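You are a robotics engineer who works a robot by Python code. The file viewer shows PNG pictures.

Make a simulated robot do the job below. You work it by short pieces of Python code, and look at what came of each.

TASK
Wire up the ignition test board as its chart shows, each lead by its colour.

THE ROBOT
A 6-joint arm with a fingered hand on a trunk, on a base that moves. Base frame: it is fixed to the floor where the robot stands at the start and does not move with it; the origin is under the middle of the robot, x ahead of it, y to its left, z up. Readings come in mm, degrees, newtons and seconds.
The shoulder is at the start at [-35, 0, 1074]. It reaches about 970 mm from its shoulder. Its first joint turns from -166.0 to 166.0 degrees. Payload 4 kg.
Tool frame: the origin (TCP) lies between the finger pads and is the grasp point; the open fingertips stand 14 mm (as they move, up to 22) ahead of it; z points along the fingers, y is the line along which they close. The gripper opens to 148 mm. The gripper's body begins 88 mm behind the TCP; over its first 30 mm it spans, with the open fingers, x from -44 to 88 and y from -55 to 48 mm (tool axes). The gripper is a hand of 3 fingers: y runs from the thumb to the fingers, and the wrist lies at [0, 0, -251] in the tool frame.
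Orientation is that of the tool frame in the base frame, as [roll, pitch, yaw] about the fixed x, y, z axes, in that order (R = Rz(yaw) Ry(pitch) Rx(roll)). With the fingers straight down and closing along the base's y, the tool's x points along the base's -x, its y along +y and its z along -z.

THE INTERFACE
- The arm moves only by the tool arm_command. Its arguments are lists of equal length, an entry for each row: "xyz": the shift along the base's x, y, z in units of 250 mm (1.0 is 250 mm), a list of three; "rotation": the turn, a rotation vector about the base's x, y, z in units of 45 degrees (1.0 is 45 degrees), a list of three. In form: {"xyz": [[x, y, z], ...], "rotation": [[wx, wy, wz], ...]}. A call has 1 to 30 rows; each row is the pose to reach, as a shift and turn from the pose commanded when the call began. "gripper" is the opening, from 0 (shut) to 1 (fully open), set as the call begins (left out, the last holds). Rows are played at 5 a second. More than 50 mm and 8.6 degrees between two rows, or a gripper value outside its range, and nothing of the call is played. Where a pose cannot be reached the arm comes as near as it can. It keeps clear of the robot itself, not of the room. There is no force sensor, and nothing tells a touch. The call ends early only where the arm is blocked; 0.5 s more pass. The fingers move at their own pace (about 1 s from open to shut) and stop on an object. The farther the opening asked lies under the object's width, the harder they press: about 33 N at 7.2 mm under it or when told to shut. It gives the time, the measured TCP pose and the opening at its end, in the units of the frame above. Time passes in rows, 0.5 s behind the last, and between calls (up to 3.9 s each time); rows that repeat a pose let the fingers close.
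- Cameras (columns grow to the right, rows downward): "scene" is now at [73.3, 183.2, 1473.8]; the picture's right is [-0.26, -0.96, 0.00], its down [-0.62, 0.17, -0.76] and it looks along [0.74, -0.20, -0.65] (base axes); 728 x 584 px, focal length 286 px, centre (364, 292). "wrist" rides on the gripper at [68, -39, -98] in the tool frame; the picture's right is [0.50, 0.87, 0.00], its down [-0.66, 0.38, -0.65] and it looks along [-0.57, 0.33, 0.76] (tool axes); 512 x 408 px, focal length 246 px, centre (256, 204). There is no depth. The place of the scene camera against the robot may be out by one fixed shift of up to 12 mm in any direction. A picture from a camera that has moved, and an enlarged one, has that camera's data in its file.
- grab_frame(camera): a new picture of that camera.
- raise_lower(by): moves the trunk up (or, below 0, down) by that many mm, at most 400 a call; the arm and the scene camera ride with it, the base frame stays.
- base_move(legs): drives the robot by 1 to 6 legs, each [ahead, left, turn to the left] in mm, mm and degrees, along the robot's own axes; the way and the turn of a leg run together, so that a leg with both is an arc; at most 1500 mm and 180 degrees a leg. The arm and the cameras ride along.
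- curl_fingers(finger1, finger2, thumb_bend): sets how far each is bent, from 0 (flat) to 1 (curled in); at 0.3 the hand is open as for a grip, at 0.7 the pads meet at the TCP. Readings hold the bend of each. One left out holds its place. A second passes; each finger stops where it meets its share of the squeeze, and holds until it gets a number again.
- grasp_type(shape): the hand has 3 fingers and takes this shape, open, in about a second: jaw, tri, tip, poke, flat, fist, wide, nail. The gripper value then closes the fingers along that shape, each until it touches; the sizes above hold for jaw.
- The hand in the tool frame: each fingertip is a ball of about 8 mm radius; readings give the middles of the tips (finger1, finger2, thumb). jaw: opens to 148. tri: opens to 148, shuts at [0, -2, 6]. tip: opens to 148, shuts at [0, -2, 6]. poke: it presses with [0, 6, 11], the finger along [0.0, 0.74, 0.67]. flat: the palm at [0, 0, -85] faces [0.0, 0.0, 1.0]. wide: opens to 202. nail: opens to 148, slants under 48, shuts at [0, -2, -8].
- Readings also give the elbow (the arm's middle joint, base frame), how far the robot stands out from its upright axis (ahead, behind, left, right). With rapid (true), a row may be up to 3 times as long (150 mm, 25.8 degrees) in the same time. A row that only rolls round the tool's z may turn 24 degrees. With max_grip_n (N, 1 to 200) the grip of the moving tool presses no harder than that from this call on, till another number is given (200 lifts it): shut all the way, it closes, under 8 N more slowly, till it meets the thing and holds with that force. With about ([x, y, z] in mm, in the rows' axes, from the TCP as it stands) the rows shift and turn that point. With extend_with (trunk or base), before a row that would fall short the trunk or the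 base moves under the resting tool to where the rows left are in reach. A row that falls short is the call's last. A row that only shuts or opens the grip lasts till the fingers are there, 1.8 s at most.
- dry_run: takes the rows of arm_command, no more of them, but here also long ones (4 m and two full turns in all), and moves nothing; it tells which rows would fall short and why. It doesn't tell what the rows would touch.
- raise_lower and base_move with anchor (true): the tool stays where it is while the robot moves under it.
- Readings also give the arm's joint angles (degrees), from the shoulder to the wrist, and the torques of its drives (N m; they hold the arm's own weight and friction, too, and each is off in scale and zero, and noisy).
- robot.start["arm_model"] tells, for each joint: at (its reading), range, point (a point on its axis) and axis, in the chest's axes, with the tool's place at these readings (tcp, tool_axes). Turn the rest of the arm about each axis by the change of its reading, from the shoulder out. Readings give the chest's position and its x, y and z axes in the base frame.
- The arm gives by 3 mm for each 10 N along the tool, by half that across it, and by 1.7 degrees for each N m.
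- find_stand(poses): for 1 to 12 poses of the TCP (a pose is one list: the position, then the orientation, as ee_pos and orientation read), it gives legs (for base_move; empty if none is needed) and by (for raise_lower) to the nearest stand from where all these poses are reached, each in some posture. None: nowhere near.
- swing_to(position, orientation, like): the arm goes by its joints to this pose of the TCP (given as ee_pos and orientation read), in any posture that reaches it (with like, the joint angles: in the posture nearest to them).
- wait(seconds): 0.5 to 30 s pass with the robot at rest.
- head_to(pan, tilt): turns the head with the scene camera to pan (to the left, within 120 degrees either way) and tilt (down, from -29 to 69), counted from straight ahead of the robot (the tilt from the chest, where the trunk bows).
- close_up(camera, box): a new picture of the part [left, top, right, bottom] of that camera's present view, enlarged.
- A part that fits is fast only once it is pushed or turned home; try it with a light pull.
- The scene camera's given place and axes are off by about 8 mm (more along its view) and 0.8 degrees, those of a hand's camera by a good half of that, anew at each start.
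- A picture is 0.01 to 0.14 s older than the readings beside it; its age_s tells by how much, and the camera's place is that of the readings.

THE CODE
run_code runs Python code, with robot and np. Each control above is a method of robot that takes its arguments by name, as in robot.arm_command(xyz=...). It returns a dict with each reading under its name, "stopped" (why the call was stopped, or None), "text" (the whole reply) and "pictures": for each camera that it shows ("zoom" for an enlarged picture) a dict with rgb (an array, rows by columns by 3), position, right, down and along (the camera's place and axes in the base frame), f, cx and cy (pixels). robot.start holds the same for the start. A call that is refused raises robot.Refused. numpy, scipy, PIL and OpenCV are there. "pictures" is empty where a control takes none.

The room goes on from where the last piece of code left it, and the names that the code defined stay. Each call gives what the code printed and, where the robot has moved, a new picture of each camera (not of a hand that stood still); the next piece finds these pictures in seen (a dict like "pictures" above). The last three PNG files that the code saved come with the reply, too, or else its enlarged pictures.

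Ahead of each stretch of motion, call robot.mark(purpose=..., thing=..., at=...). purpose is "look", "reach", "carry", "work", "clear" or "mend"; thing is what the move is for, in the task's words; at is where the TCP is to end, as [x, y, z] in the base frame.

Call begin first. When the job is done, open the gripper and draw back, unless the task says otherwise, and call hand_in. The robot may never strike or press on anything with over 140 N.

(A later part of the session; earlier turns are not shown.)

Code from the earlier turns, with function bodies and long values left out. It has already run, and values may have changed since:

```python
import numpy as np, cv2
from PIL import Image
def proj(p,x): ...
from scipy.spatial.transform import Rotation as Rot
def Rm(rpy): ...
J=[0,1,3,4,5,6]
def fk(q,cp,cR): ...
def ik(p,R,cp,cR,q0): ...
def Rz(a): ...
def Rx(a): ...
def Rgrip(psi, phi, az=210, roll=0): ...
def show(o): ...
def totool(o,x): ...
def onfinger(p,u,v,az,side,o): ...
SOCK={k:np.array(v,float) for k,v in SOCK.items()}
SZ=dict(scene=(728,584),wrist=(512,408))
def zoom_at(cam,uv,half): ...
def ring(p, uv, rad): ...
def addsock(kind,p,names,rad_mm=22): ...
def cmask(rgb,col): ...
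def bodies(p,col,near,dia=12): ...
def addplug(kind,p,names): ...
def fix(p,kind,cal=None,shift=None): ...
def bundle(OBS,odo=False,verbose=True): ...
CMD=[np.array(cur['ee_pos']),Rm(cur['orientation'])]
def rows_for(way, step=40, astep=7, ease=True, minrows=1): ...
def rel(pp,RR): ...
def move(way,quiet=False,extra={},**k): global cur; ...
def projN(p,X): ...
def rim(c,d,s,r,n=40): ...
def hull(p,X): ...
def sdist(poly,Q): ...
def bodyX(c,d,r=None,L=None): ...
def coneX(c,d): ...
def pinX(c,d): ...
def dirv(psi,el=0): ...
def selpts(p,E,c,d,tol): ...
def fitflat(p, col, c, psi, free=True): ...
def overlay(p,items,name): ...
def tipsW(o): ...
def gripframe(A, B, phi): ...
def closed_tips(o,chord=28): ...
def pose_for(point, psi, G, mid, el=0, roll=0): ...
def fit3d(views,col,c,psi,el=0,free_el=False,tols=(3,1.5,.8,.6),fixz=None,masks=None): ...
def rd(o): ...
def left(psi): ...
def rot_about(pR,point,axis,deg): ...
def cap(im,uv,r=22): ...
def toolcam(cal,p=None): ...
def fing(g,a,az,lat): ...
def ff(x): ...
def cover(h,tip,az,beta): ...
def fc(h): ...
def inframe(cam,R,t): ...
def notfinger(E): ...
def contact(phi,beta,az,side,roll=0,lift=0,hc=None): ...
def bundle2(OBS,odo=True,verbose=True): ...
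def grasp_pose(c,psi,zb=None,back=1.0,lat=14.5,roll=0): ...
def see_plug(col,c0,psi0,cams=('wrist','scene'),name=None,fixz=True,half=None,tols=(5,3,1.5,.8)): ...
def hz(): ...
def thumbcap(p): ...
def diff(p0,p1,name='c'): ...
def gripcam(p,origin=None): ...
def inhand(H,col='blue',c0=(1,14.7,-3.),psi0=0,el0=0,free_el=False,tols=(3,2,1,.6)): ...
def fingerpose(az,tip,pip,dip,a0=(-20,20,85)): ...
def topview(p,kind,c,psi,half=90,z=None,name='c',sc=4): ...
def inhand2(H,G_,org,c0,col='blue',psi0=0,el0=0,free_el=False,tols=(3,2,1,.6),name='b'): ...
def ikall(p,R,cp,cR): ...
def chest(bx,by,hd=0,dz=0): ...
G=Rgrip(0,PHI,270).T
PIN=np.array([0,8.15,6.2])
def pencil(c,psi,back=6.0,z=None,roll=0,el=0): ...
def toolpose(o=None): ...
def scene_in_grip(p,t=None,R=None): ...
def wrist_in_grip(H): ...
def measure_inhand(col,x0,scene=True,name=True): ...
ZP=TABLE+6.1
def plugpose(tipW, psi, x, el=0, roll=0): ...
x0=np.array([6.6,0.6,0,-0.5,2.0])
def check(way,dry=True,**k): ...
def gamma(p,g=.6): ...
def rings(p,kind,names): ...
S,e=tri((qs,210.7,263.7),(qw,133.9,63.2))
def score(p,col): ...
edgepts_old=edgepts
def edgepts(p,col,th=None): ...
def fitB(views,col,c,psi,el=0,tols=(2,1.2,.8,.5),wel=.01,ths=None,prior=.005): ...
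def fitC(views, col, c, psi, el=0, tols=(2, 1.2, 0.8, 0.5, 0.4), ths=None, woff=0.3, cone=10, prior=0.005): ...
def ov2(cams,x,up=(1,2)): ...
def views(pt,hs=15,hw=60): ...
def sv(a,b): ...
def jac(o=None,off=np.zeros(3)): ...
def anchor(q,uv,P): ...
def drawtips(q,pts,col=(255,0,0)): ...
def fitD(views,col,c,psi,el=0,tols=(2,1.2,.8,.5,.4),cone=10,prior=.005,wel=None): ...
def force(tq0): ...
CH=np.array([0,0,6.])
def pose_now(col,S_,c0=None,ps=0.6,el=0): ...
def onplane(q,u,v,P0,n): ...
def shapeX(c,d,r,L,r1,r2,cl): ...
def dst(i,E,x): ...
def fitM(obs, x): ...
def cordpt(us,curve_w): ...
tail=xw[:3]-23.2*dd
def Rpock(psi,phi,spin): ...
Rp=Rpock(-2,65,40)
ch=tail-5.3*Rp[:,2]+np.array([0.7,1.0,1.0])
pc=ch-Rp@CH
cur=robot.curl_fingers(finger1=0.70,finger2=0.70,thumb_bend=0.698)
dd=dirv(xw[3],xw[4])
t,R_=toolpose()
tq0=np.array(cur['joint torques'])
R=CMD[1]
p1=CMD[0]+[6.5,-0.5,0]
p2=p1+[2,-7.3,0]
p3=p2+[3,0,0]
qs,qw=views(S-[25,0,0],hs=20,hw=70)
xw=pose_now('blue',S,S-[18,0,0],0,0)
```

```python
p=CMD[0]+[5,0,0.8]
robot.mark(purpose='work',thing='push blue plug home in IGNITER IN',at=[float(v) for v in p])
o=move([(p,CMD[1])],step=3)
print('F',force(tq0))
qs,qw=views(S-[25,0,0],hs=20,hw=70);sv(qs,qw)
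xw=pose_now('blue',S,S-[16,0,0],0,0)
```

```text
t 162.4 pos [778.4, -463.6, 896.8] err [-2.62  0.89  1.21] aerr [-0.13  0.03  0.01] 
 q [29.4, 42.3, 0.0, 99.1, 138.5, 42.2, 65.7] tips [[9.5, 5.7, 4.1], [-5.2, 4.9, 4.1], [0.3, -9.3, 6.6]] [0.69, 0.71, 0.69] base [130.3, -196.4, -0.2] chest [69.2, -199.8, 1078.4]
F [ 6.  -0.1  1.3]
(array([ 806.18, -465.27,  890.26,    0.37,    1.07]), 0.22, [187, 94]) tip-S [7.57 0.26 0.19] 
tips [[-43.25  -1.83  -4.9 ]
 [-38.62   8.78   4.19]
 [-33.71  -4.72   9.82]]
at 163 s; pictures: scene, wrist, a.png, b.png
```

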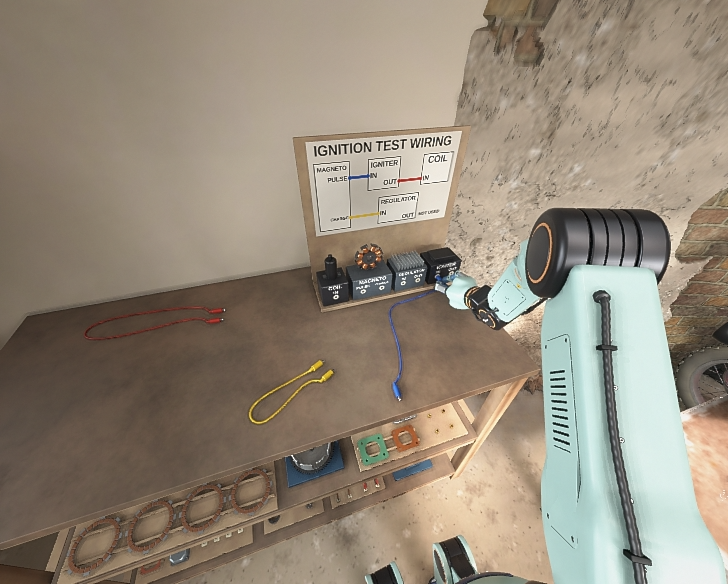

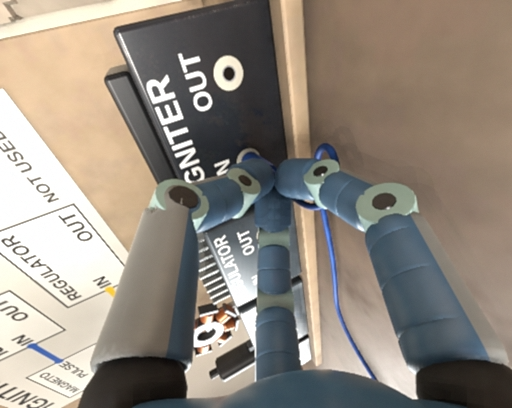

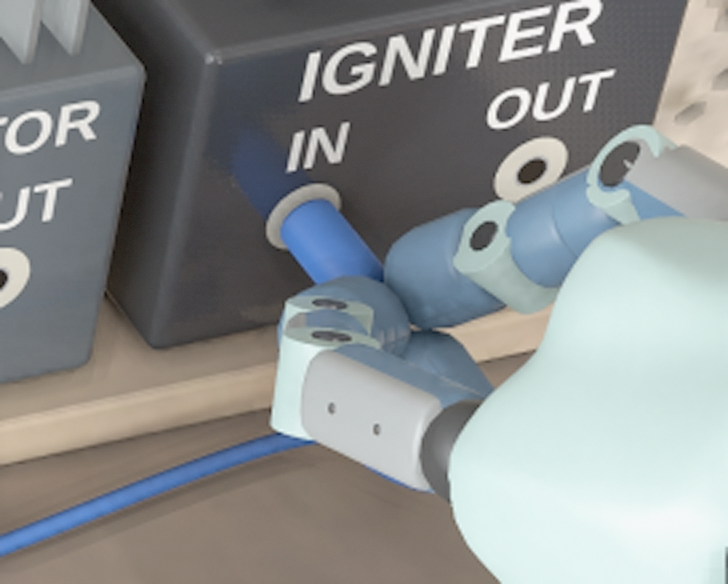

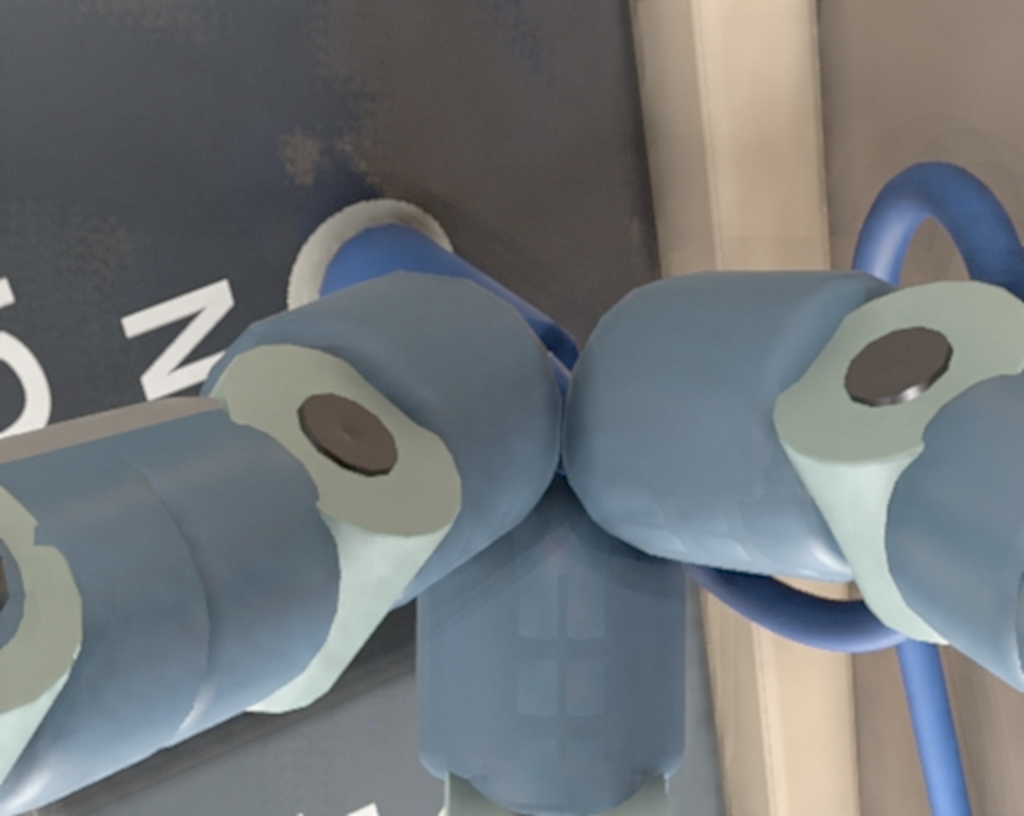

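```python
p=CMD[0]+[5,0,0]
robot.mark(purpose='work',thing='push blue plug home in IGNITER IN',at=[float(v) for v in p])
o=move([(p,CMD[1])],step=3)
print('F',force(tq0))
qs,qw=views(S-[25,0,0],hs=20,hw=70);sv(qs,qw)
xw=pose_now('blue',S,S-[14,0,0],0,0)
```

```text
t 163.3 pos [778.0, -467.2, 895.5] err [-8.02 -2.71 -0.09] aerr [-0.07  0.18 -0.28] 
 q [29.3, 42.5, 0.0, 98.7, 138.4, 41.7, 66.0] tips [[7.7, 6.2, 6.1], [-7.1, 4.6, 7.2], [0.6, -9.8, 5.5]] [0.69, 0.69, 0.69] base [130.1, -196.4, -0.2] chest [68.0, -198.9, 1079.5]
F [14.3  0.9  1.2]
(array([ 806.93, -464.77,  890.76,    1.22,   -1.21]), 0.25, [164, 163]) tip-S [ 8.31  1.08 -0.19] 
tips [[-41.49  -3.8   -6.36]
 [-35.52   6.29   2.88]
 [-35.07  -8.88   9.13]]
at 163 s; pictures: scene, wrist, a.png, b.png
```

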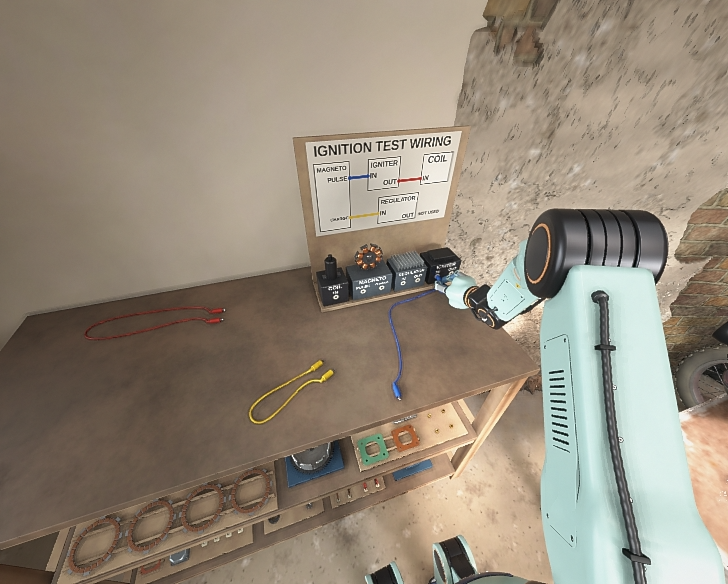

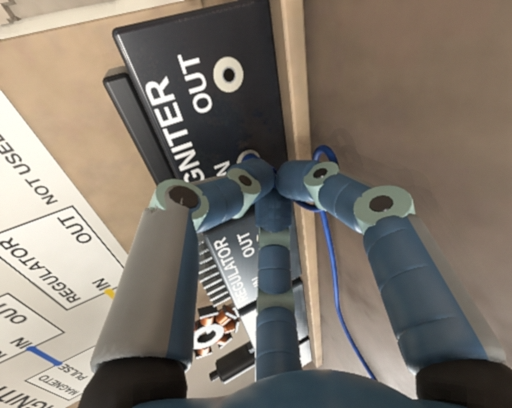

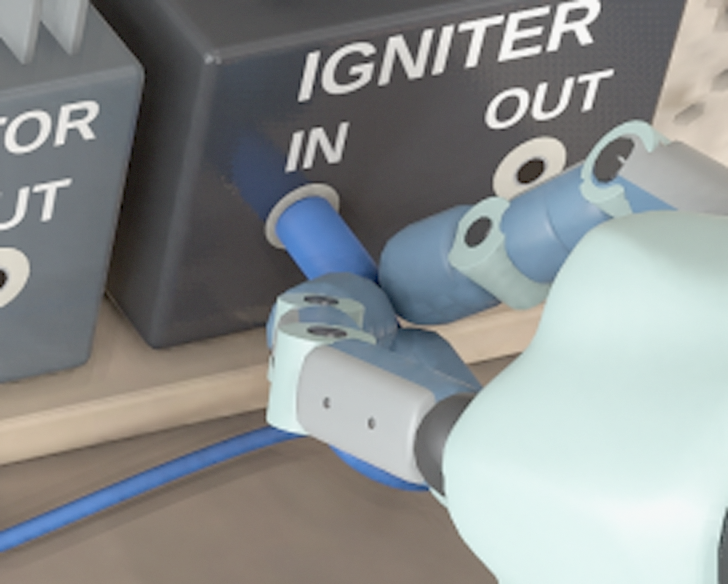

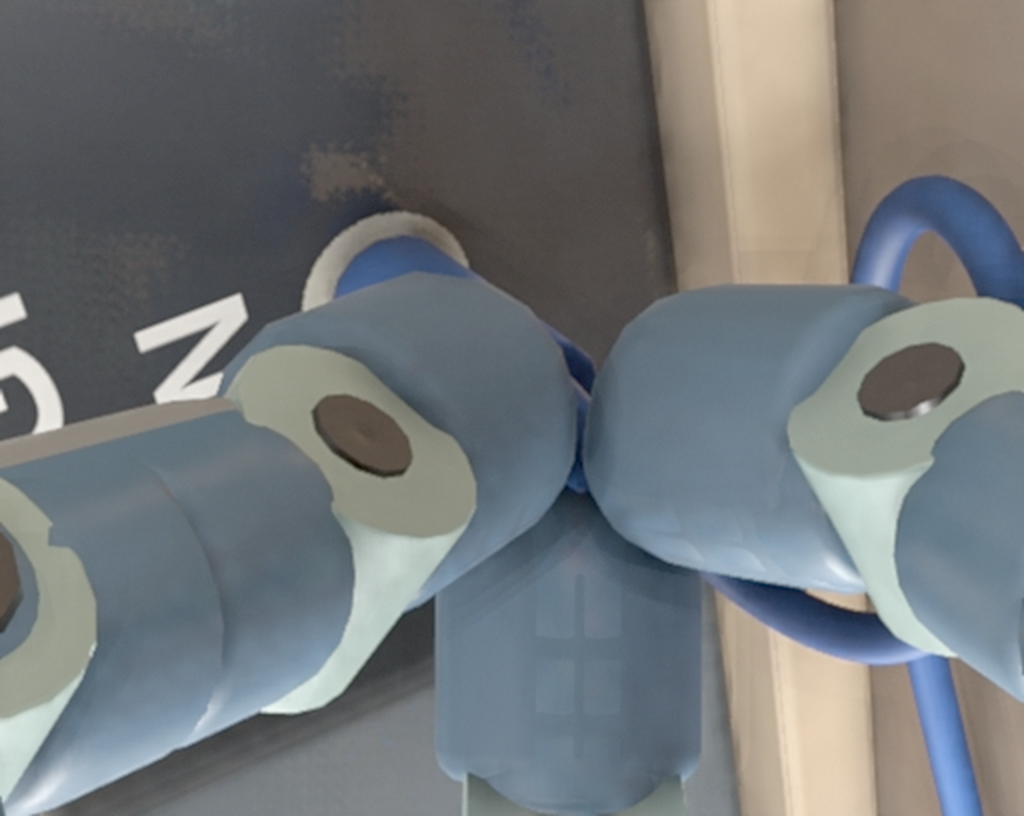

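```python
R=CMD[1];p1=CMD[0]+[-22,0,0];p2=CMD[0]+[-50,0,18]
robot.mark(purpose='clear',thing='blue plug in IGNITER IN',at=[float(v) for v in p2])
o=move([(p1,R),(p2,R)],step=12)
qs,qw=views(S-[18,0,0],hs=20,hw=50);sv(qs,qw)
xw=pose_now('blue',S,S-[14,0,0],0,0);print(proj(qs,S),proj(qw,S)*2)
```

```text
t 164.9 pos [736.2, -464.9, 913.4] err [ 0.18 -0.41 -0.19] aerr [ 0.03 -0.12  0.05] 
 q [32.0, 37.2, 0.0, 107.7, 137.8, 46.0, 63.9] tips [[7.5, 3.3, 5.9], [-7.3, 4.2, 5.8], [0.6, -9.8, 5.5]] [0.7, 0.7, 0.69] base [130.3, -196.5, -0.2] chest [68.8, -200.3, 1078.0]
(array([ 806.85, -464.66,  890.87,    0.68,    2.29]), 0.2, [336, 389]) tip-S [8.23 0.98 1.27] 
tips [[-82.47  -3.21  13.76]
 [-78.44   8.57  21.82]
 [-76.85  -6.55  27.06]]
[321.06 237.84] [414.99 335.41]
at 165 s; pictures: scene, wrist, a.png, b.png
```

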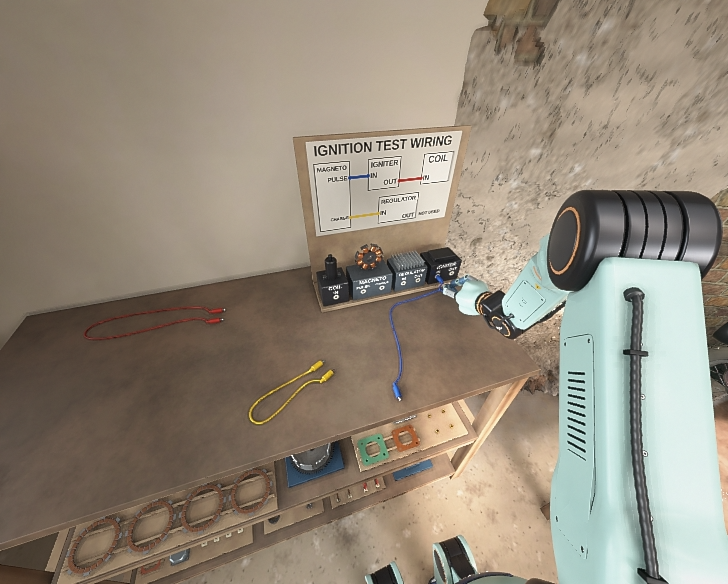

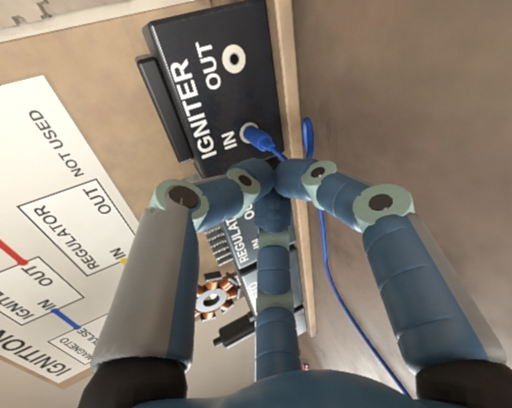

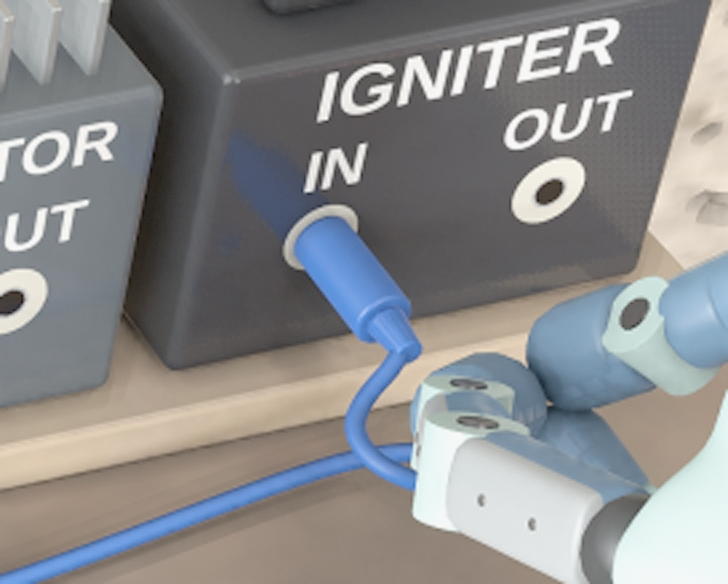

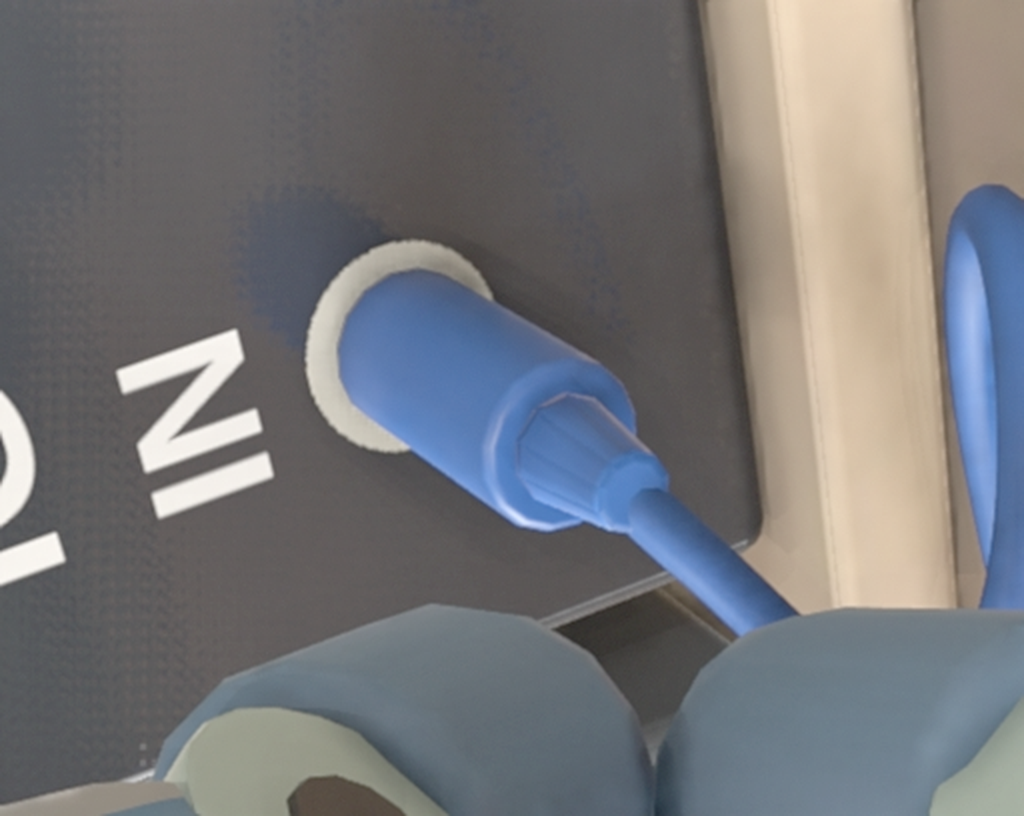

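```python
SOCK['iin']=S.copy()
out=see_plug('blue',np.array([503,-200,ZP]),-175,cams=('scene',));bB=out[0]
for by in (0,40,80):
    cp,cR=chest(130,by);print('base y',by)
    L=[('blueB',pencil(bB[:3],bB[3],back=6.3)),('yA',pencil(np.array([624.4,-36.2]),-63.5,back=6.3)),('yB',pencil(np.array([589.8,-55.5]),-61,back=6.3))]
    for n in ('pulse','charge','rin'):
        L.append((n,plugpose(SOCK[n],0.6,x0)))
        Rq=Rpock(0.6,72,0);L.append((n+' pocket',(SOCK[n]-[45,0,0]-Rq@CH,Rq)))
    for n,(p,R) in L:
        print('  ',n,[q[J].round(0).astype(int).tolist() for q in ikall(p,R,cp,cR)])
```

```text
scene [ 501.33 -198.44  855.7  -183.24    0.  ] 0.21 [92]
base y 0
   blueB [[19, 56, 63, -11, 105, -14]]
   yA [[-19, 35, 112, -82, 58, -28], [-19, 35, 112, 98, -58, 152]]
   yB [[-18, 32, 122, -90, 56, -21], [-18, 32, 122, 90, -56, 159]]
   pulse [[24, 38, 95, 120, 26, 45], [24, 38, 95, -60, -26, -135]]
   pulse pocket [[26, 43, 106, 147, 54, 16], [26, 43, 106, -33, -54, -164]]
   charge [[30, 41, 89, 107, 28, 55], [30, 41, 89, -73, -28, -125]]
   charge pocket [[32, 46, 99, 139, 53, 22], [32, 46, 99, -41, -53, -158]]
   rin [[35, 47, 78, 93, 32, 67], [35, 47, 78, -87, -32, -113]]
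   rin pocket [[38, 50, 89, 129, 52, 31], [38, 50, 89, -51, -52, -149]]
base y 40
   blueB [[22, 59, 57, -14, 107, -18]]
   yA [[-15, 34, 115, -87, 56, -27], [-15, 34, 115, 93, -56, 153]]
   yB [[-13, 31, 124, -95, 54, -19], [-13, 31, 124, 85, -54, 161]]
   pulse [[28, 40, 91, 112, 27, 52], [28, 40, 91, -68, -27, -128]]
   pulse pocket [[30, 45, 102, 141, 54, 20], [30, 45, 102, -39, -54, -160]]
   charge [[33, 44, 83, 99, 30, 62], [33, 44, 83, -81, -30, -118]]
   charge pocket [[35, 48, 94, 133, 53, 27], [35, 48, 94, -47, -53, -153]]
   rin [[38, 50, 71, 86, 34, 74], [38, 51, 71, -94, -34, -106]]
   rin pocket [[41, 53, 82, 123, 52, 36], [41, 53, 82, -57, -52, -144]]
base y 80
   blueB [[25, 62, 50, -16, 110, -22], [25, 62, 50, 164, -110, 158]]
   yA [[-10, 33, 116, -92, 53, -26], [-10, 33, 116, 88, -53, 154]]
   yB [[-7, 30, 125, -101, 52, -18], [-7, 30, 125, 79, -52, 162]]
   pulse [[31, 43, 86, 103, 29, 58], [31, 43, 86, -77, -29, -122]]
   pulse pocket [[34, 47, 97, 136, 53, 25], [34, 47, 97, -44, -53, -155]]
   charge [[36, 47, 77, 92, 33, 68], [36, 47, 77, -88, -33, -112]]
   charge pocket [[39, 51, 88, 128, 52, 32], [39, 51, 88, -52, -52, -148]]
   rin [[41, 55, 62, 79, 37, 81], [41, 55, 62, -101, -37, -99]]
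   rin pocket [[44, 57, 74, 118, 51, 42], [44, 57, 74, -63, -51, -138]]
at 165 s; pictures: a.png
```

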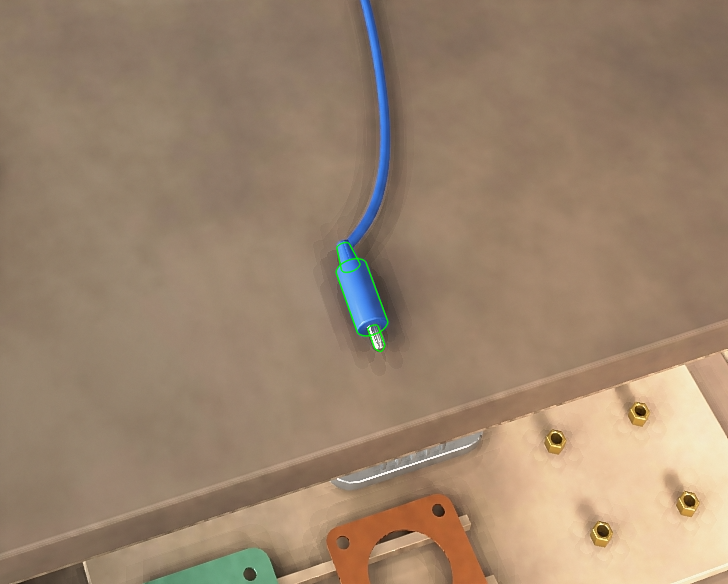

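```python
def cordview(c,psi,name='c',cam='scene',back=6.3,half=70):
    full=fix(robot.grab_frame(camera=cam)['pictures'][cam],cam);sc=full['f']/((c-full['position'])@full['along'])
    z=zoom_at(cam,proj(full,c-15*dirv(psi)),min(SZ[cam][0]/2,max(110*sc,60)))
    im=topview(z,cam,c,psi,half=half,name=name,sc=5)
    def px(f,l): return (int((half-l)*5),int((half-f)*5))
    for s in (1,-1):
        cv2.line(im,px(-back-2,s*16),px(-back-21,s*32),(0,255,0),1);cv2.circle(im,px(-back-2,s*16),35,(0,255,0),1);cv2.circle(im,px(-back-21,s*32),45,(0,255,0),1);cv2.circle(im,px(-back-52,s*44),45,(0,255,255),1)
    Image.fromarray(im).save(name+'.png')
cordview(bB[:3],bB[3])
```

```text
at 165 s; pictures: c.png
```

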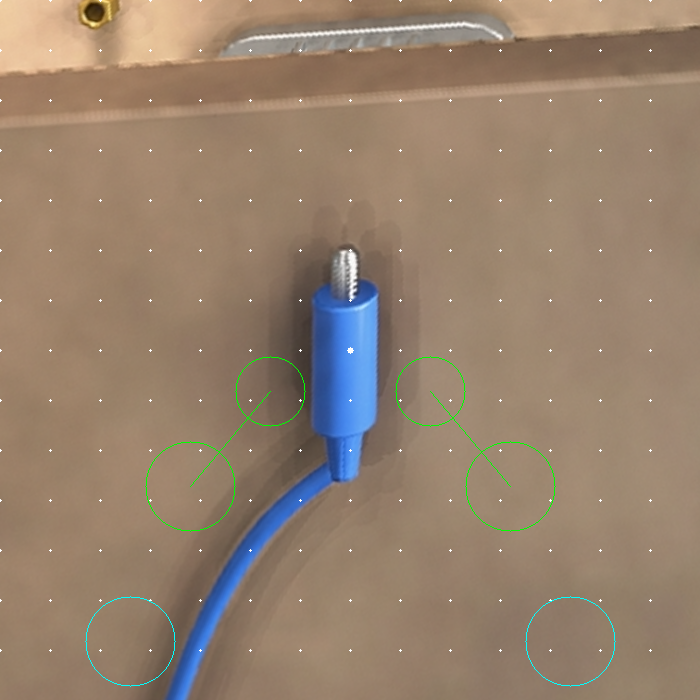

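```python
def base(legs,**k):
    global cur
    b0=np.array(cur['robot x, y, heading']);o=robot.base_move(legs=legs,**k);cur=o;b1=np.array(o['robot x, y, heading'])
    if not k.get('anchor'):
        Q=Rz(b1[2]-b0[2]);CMD[0]=np.r_[b1[:2],0]+Q@(CMD[0]-np.r_[b0[:2],0]);CMD[1]=Q@CMD[1]
    print('stopped',o['stopped'],'base',b1,'ee',o['ee_pos'],'err',np.array(o['ee_pos'])-CMD[0],'aerr',Rot.from_matrix(Rm(o['orientation'])@CMD[1].T).as_rotvec(degrees=True),o['joint angles'],o['chest position'])
    return o
robot.mark(purpose='reach',thing='second blue plug',at=[736.,-259.,913.])
o=base([[-0.7,206,0.2]])
out=see_plug('blue',bB[:3],bB[3],cams=('scene',));bB=out[0]
```

```text
stopped None base [132.6   6.9   0.4] ee [736.4, -254.5, 913.6] err [-4.69  0.24  0.01] aerr [-0.22 -0.2  -0.47] [31.9, 37.2, 0.0, 107.7, 137.9, 46.0, 63.9] [69.4, 8.0, 1079.7]
scene [ 501.53 -199.34  855.7  -183.49    0.  ] 0.15 [132]
at 167 s; pictures: scene, wrist, a.png
```

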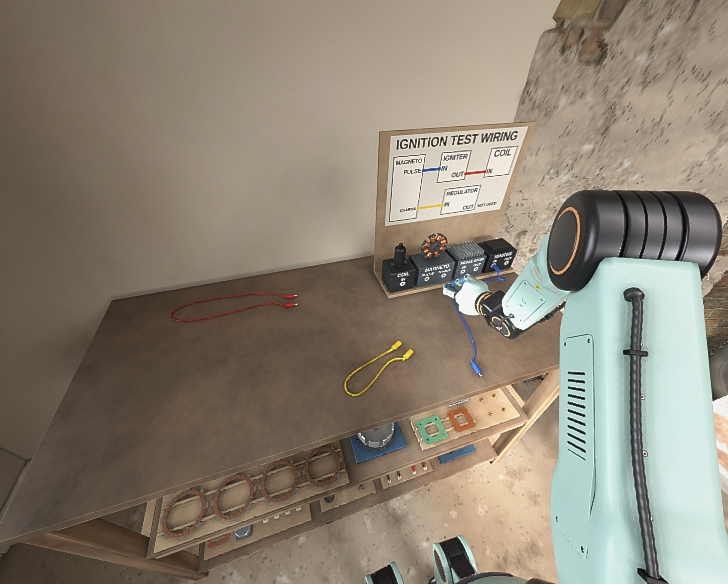

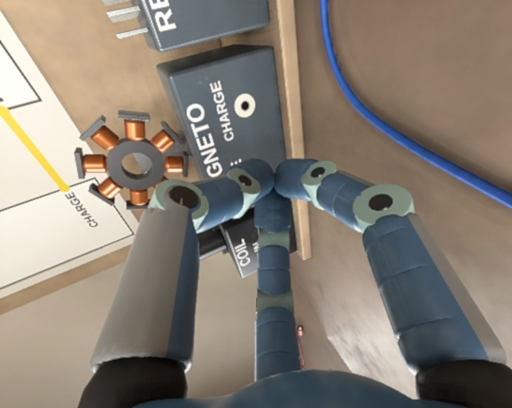

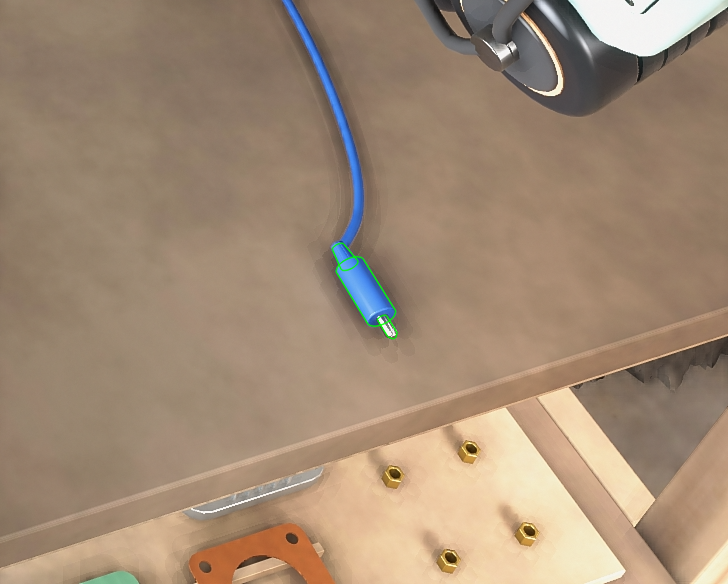

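```python
CMD[0]=np.array(cur['ee_pos'])+[-0.1,0.2,0.1];CMD[1]=Rm(cur['orientation'])
psiB=176.5-4
pg,Rg=pencil(bB[:3],psiB,back=6.0);pg=pg+0.9*left(psiB)+0.3*dirv(psiB)
way=[]
for k,(ps,phi,sp) in zip((.25,.5,.75),((42,57,30),(86,50,18),(130,48,8))):
    pt=CMD[0]*(1-k)+(pg+[0,0,75])*k+[0,0,22*np.sin(np.pi*k)];way.append((pt,Rpock(ps,phi,sp)))
way.append((pg+[0,0,75],Rgrip(psiB,53,270)))
qq=check(way,step=45,astep=8)
print(qq[::3].round(0))
```

```text
27 rows; first 21 : would fall short: row 21 (row 21: joint 5 at its end (1 is at the shoulder); short by 8.0 mm and 8.0 degrees; the last pose is in reach with the trunk moved by 50.0 mm; with extend_with the robot looks for a place from which the rows are in reach)
q min [ 22.  37.  45.  -9.  47. -14.   0.] max [ 44.  57. 107. 132. 115.  79.   7.] end [ 22.  49.  64.  -9. 110. -14.   0.] maxstep 12.16749669342812
[[ 33.  37. 107. 132.  47.  65.   0.]
 [ 40.  38.  99.  98.  56.  75.   0.]
 [ 43.  42.  86.  73.  69.  79.   0.]
 [ 44.  47.  73.  59.  84.  73.   0.]
 [ 42.  51.  60.  46.  96.  64.   0.]
 [ 39.  56.  49.  36. 109.  50.   0.]
 [ 34.  56.  46.  23. 115.  31.   1.]
 [ 30.  53.  52.   9. 115.  11.   7.]
 [ 24.  51.  58.  -5. 113.  -8.   0.]]
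at 167 s; pictures: scene, wrist
```

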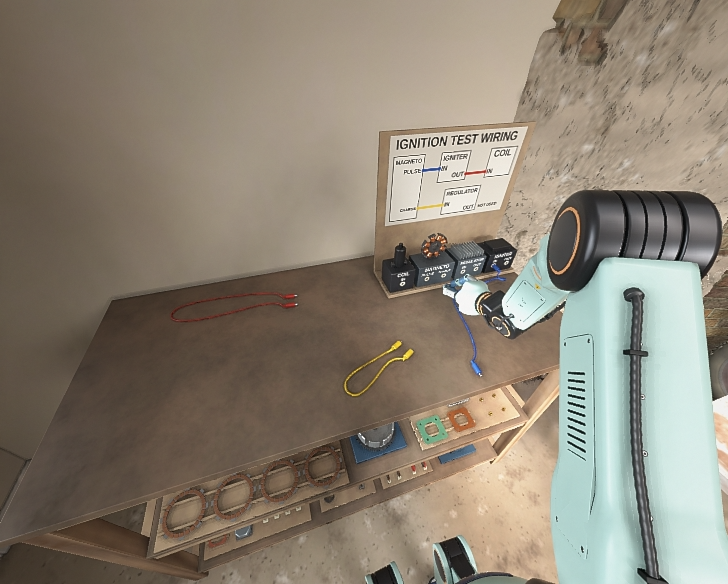

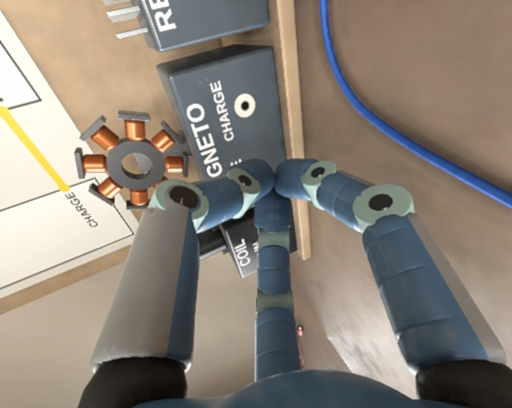

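```python
def jway(target,qlike,lift=0,n=8,start=None,q0=None,bump=None):
    cp=np.array(cur['chest position']);cR=np.array(cur['chest axes']).T
    s=start or (CMD[0],CMD[1])
    q0,_=ik(s[0],s[1],cp,cR,np.array(cur['joint angles']) if q0 is None else q0)
    ql=np.zeros(7);ql[J]=qlike;q1,e=ik(target[0],target[1],cp,cR,ql);print('q0',q0[J].round(),'q1',q1[J].round(),round(e,2))
    W=[]
    for k in np.arange(1,n)/n:
        p,R=fk(q0*(1-k)+q1*k,cp,cR);p=p+np.sin(np.pi*k)*(np.array([0,0,lift]) if bump is None else np.array(bump));W.append((p,R))
    W.append(target);return W
def listway(W):
    for p,R in W:
        d=R@G[:,0];print(p.round(),'wrist',(p-251*R[:,2]).round(),'pin hd/el',np.degrees([np.arctan2(d[1],d[0]),np.arcsin(d[2])]).round())
way=jway((pg+[0,0,70],Rgrip(psiB,54,270)),[22,49,64,-9,110,-14]);listway(way)
qq=check(way,step=45,astep=8)
```

```text
q0 [ 32.  37. 108. 138.  46.  63.] q1 [ 22.  50.  63.  -9. 111. -14.] 0.0
[ 762. -184.  934.] wrist [ 537. -250. 1024.] pin hd/el [ 3. 12.]
[ 756. -116.  940.] wrist [ 565. -252. 1030.] pin hd/el [32. 14.]
[723. -64. 934.] wrist [ 592. -252. 1037.] pin hd/el [59. 11.]
[672. -40. 919.] wrist [ 618. -250. 1045.] pin hd/el [85.  4.]
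[616. -47. 904.] wrist [ 643. -247. 1054.] pin hd/el [110.  -3.]
[565. -84. 898.] wrist [ 667. -242. 1063.] pin hd/el [133.  -8.]
[ 527. -139.  907.] wrist [ 688. -235. 1074.] pin hd/el [155.  -7.]
[ 507. -201.  938.] wrist [ 709. -228. 1085.] pin hd/el [172.  -1.]
27 rows; first 21 : every row is in reach
q min [ 22.  37.  63.  -9.  47. -14.   0.] max [ 32.  50. 107. 136. 111.  62.   0.] end [ 22.  50.  63.  -9. 111. -14.   0.] maxstep 7.3486313390712965
at 167 s; pictures: scene, wrist
```

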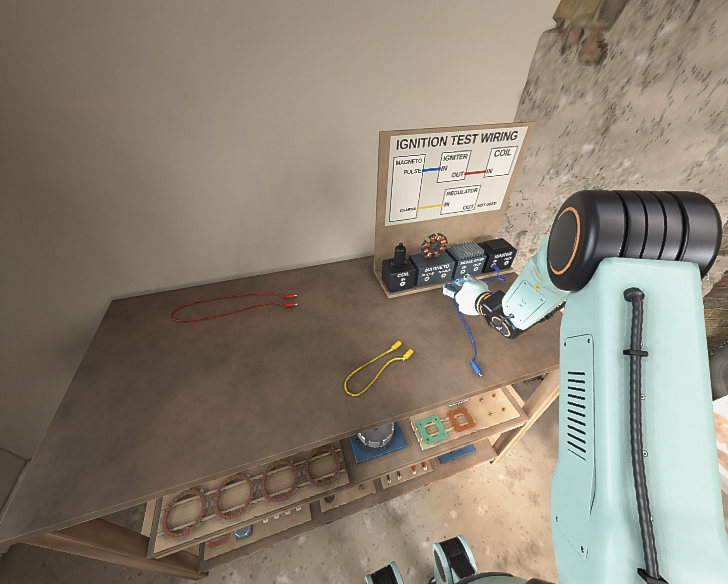

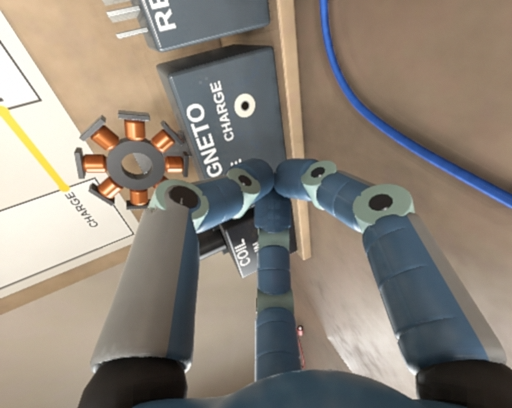

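```python
way=[]
for k,(ps,phi,sp) in zip((.25,.5,.75),((42,55,30),(86,44,18),(130,42,8))):
    pt=CMD[0]*(1-k)+(pg+[0,0,65])*k+np.array([0,35,8])*np.sin(np.pi*k);way.append((pt,Rpock(ps,phi,sp)))
way.append((pg+[0,0,65],Rgrip(psiB,53,270)));listway(way)
qq=check(way,step=45,astep=8)
```

```text
[ 679. -216.  924.] wrist [ 526. -354. 1068.] pin hd/el [25. -4.]
[ 622. -193.  931.] wrist [ 610. -367. 1112.] pin hd/el [ 76. -12.]
[ 565. -190.  934.] wrist [ 673. -318. 1120.] pin hd/el [125. -13.]
[ 507. -201.  933.] wrist [ 706. -227. 1084.] pin hd/el [172.  -2.]
27 rows; first 21 : every row is in reach
q min [ 22.  37.  57.  -9.  47. -14.   0.] max [ 41.  52. 108. 132. 111.  78.   0.] end [ 22.  50.  64.  -9. 109. -14.   0.] maxstep 11.65139108698152
at 167 s; pictures: scene, wrist
```

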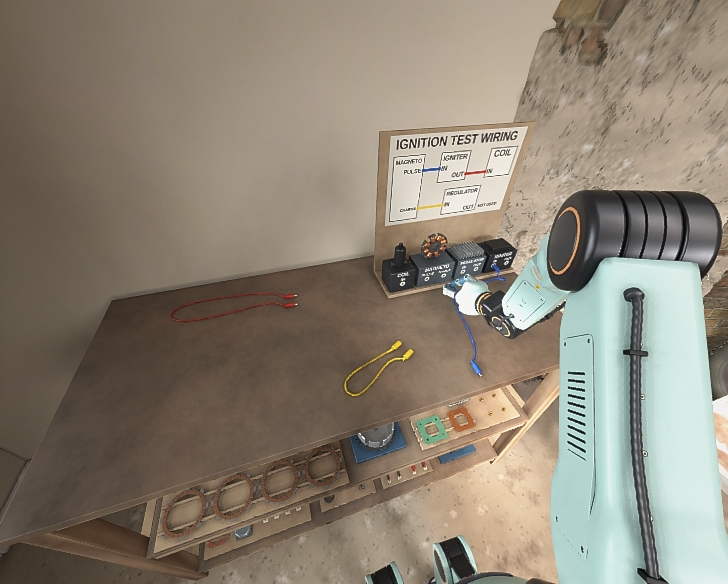

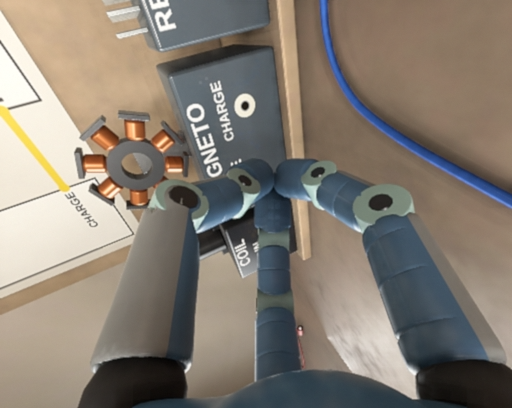

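```python
robot.mark(purpose='reach',thing='second blue plug',at=[float(v) for v in pg])
o=move(way,step=45,astep=8)
cur=robot.grasp_type(shape='jaw');rd(cur);print(cur['shape'],cur['finger_gap'],np.array(cur['ee_pos'])-CMD[0])
out=see_plug('blue',bB[:3],bB[3])
```

```text
t 173.0 pos [507.1, -202.2, 932.3] err [-0.36 -1.17 -0.53] aerr [ 0.09 -0.11  0.3 ] 
 q [21.7, 49.5, 0.0, 63.9, -9.3, 109.0, -14.5] tips [[7.5, 3.3, 5.9], [-7.3, 4.2, 5.8], [0.6, -9.8, 5.5]] [0.7, 0.7, 0.69] base [134.8, 10.1, 0.4] chest [68.7, 7.0, 1079.3]
173.9 [0.31, 0.31, 0.33] [[68.9, 39.9, 6.9], [-69.7, 39.9, 6.9], [0.5, -80.6, 5.0]]
jaw 138.9 [-0.16 -1.07 -0.63]
wrist [ 503.24 -203.52  855.7  -179.56    0.  ] 0.35 [130]
scene [ 501.48 -199.25  855.7  -183.41    0.  ] 0.14 [133]
at 174 s; pictures: scene, wrist, b.png, a.png
```

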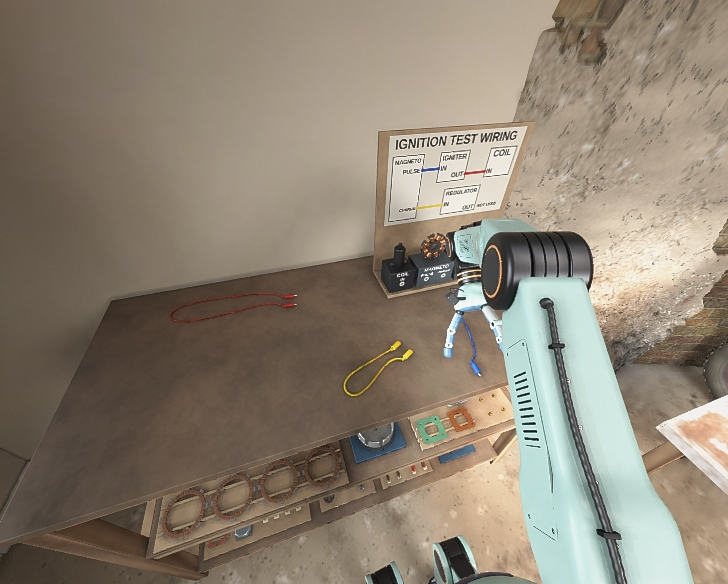

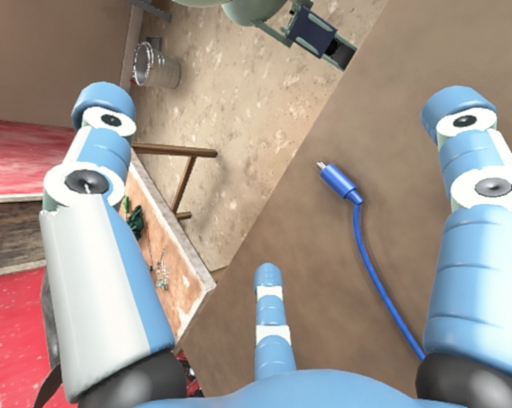

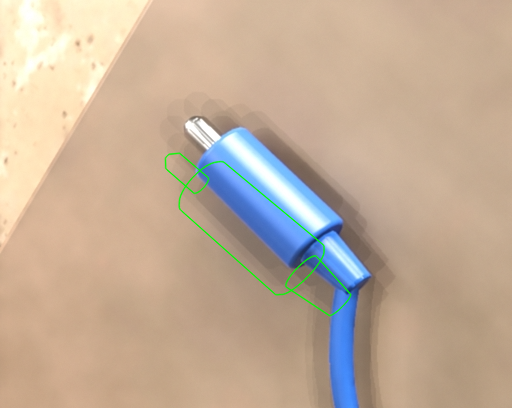

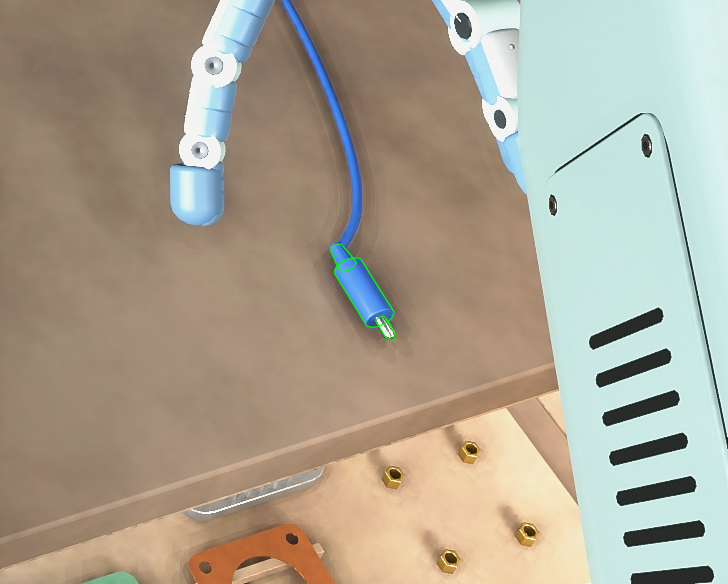

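```python
edgepts_new=edgepts
def use(which):
    global edgepts
    edgepts=edgepts_old if which=='old' else edgepts_new
use('old')
out=see_plug('blue',bB[:3],bB[3])
```

```text
wrist [ 502.31 -196.97  855.7  -183.8     0.  ] 0.1 [134]
scene [ 501.48 -199.21  855.7  -183.4    -0.  ] 0.12 [136]
at 174 s; pictures: b.png, a.png
```

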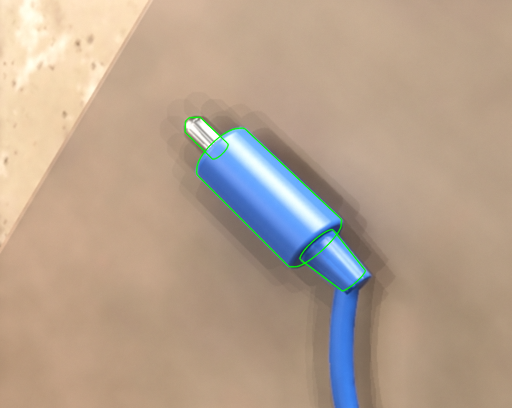

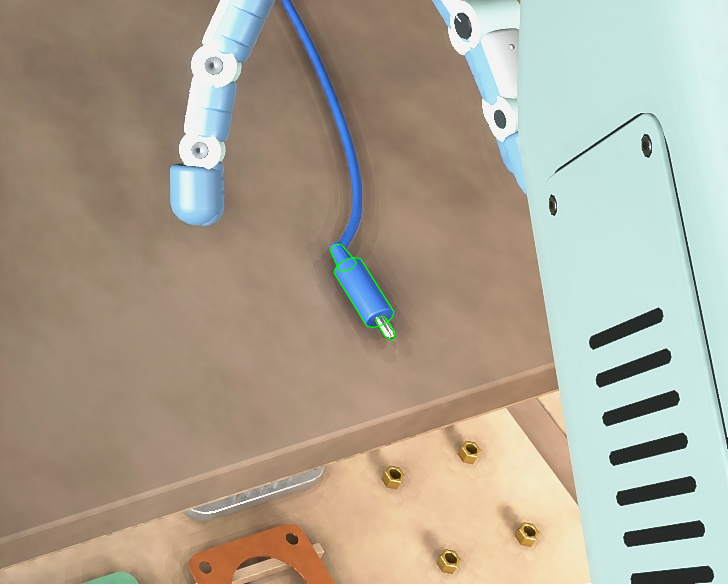

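```python
cB=np.array([501.9,-197.8,ZP]);psiB=173.5
pg,Rg=pencil(cB,psiB,back=6.0)
robot.mark(purpose='reach',thing='second blue plug',at=[float(v) for v in pg])
o=move([(pg+[0,0,30],Rg),(pg+[0,0,6],Rg)],step=12,extra={'gripper':0.152,'max_grip_n':14})
x_=inhand2(hz(),G,PIN,[6,0,-8],psi0=3)
out=see_plug('blue',bB[:3],bB[3],cams=('wrist',))
```

```text
t 175.7 pos [508.7, -200.1, 872.5] err [ 0.44 -1.58 -1.33] aerr [ 0. -0.  0.] 
 q [20.8, 56.5, 0.0, 61.5, -9.7, 106.5, -13.5] tips [[26.0, 14.0, 6.3], [-26.4, 14.4, 5.8], [0.0, -42.7, 5.5]] [0.58, 0.58, 0.52] base [134.8, 10.1, 0.4] chest [68.7, 7.1, 1079.3]
plug in hand (array([ 4.25, -1.09, -5.79,  2.41, -0.  ]), np.float64(0.052979661576187054), [247])
wrist [ 501.73 -197.78  855.7  -184.36   -0.  ] 0.11 [216]
at 176 s; pictures: scene, wrist, b.png
```

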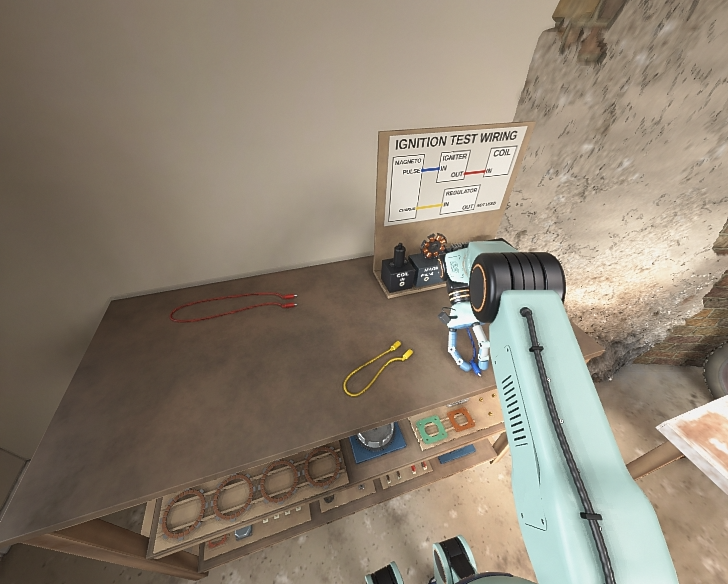

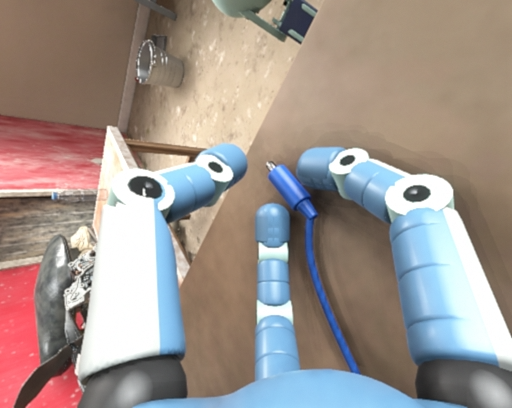

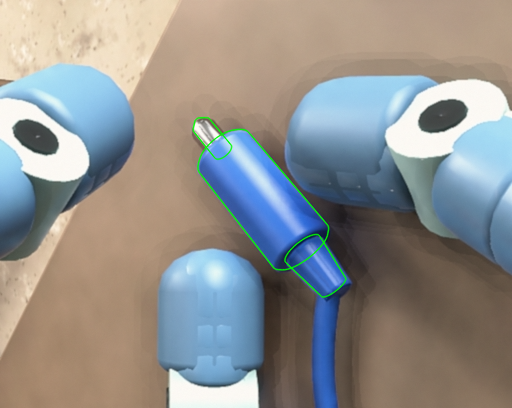

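```python
g=robot.grab_frame(camera='wrist');print(g['text'])
cur.update({k:v for k,v in g.items() if k in cur and k not in('pictures','text')})
x_=inhand2(hz(),G,PIN,[6,0,-8],psi0=3)
```

```text
taken
plug in hand (array([ 4.18, -1.04, -5.9 ,  2.25, -0.  ]), np.float64(0.06073183591117591), [275])
at 176 s; pictures: b.png
```

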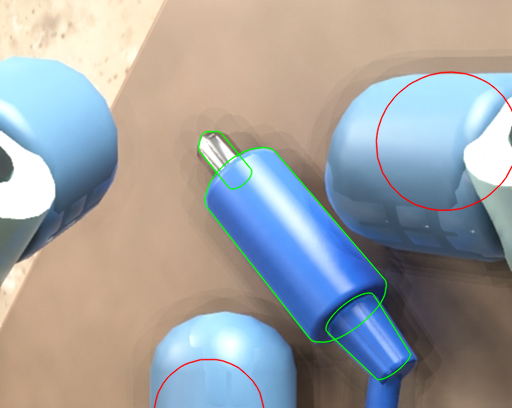

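```python
p=CMD[0]+[0,0,-4.2]-0.5*dirv(psiB)-0.6*left(psiB)
robot.mark(purpose='reach',thing='second blue plug',at=[float(v) for v in p])
tq1=np.array(cur['joint torques'])
o=move([(p,CMD[1])],step=5);print(force(tq1))
x_=inhand2(hz(),G,PIN,[5.5,0,-4.5],psi0=3,name='a')
cur=robot.curl_fingers(finger1=0.678,finger2=0.678,thumb_bend=0.642);rd(cur);print(force(tq1),cur['ee_pos'])
x_=inhand2(hz(),G,PIN,[5.5,0,-4.5],psi0=3)
```

```text
t 176.8 pos [508.9, -199.5, 870.4] err [ 0.07 -1.51  0.77] aerr [ 0. -0.  0.] 
 q [20.7, 56.9, 0.0, 61.2, -9.6, 106.3, -13.5] tips [[15.4, 8.6, 5.1], [-16.3, 9.6, 5.5], [0.5, -19.2, 4.3]] [0.65, 0.65, 0.64] base [134.8, 10.1, 0.4] chest [68.7, 7.1, 1079.3]
[ 0.9 -0.5  1.2]
plug in hand (array([ 4.54, -1.47, -2.29,  0.26, -0.  ]), np.float64(0.1318642308191838), [245])
178.1 [0.67, 0.68, 0.64] [[11.8, 7.4, 6.8], [-11.1, 5.8, 4.9], [0.6, -18.6, 5.7]]
[ 0.7 -0.7  1.2] [508.9, -199.5, 870.5]
plug in hand (array([ 5.24, -2.15, -1.16, -1.51, -0.  ]), np.float64(0.11744980932393871), [158])
at 178 s; pictures: scene, wrist, a.png, b.png
```

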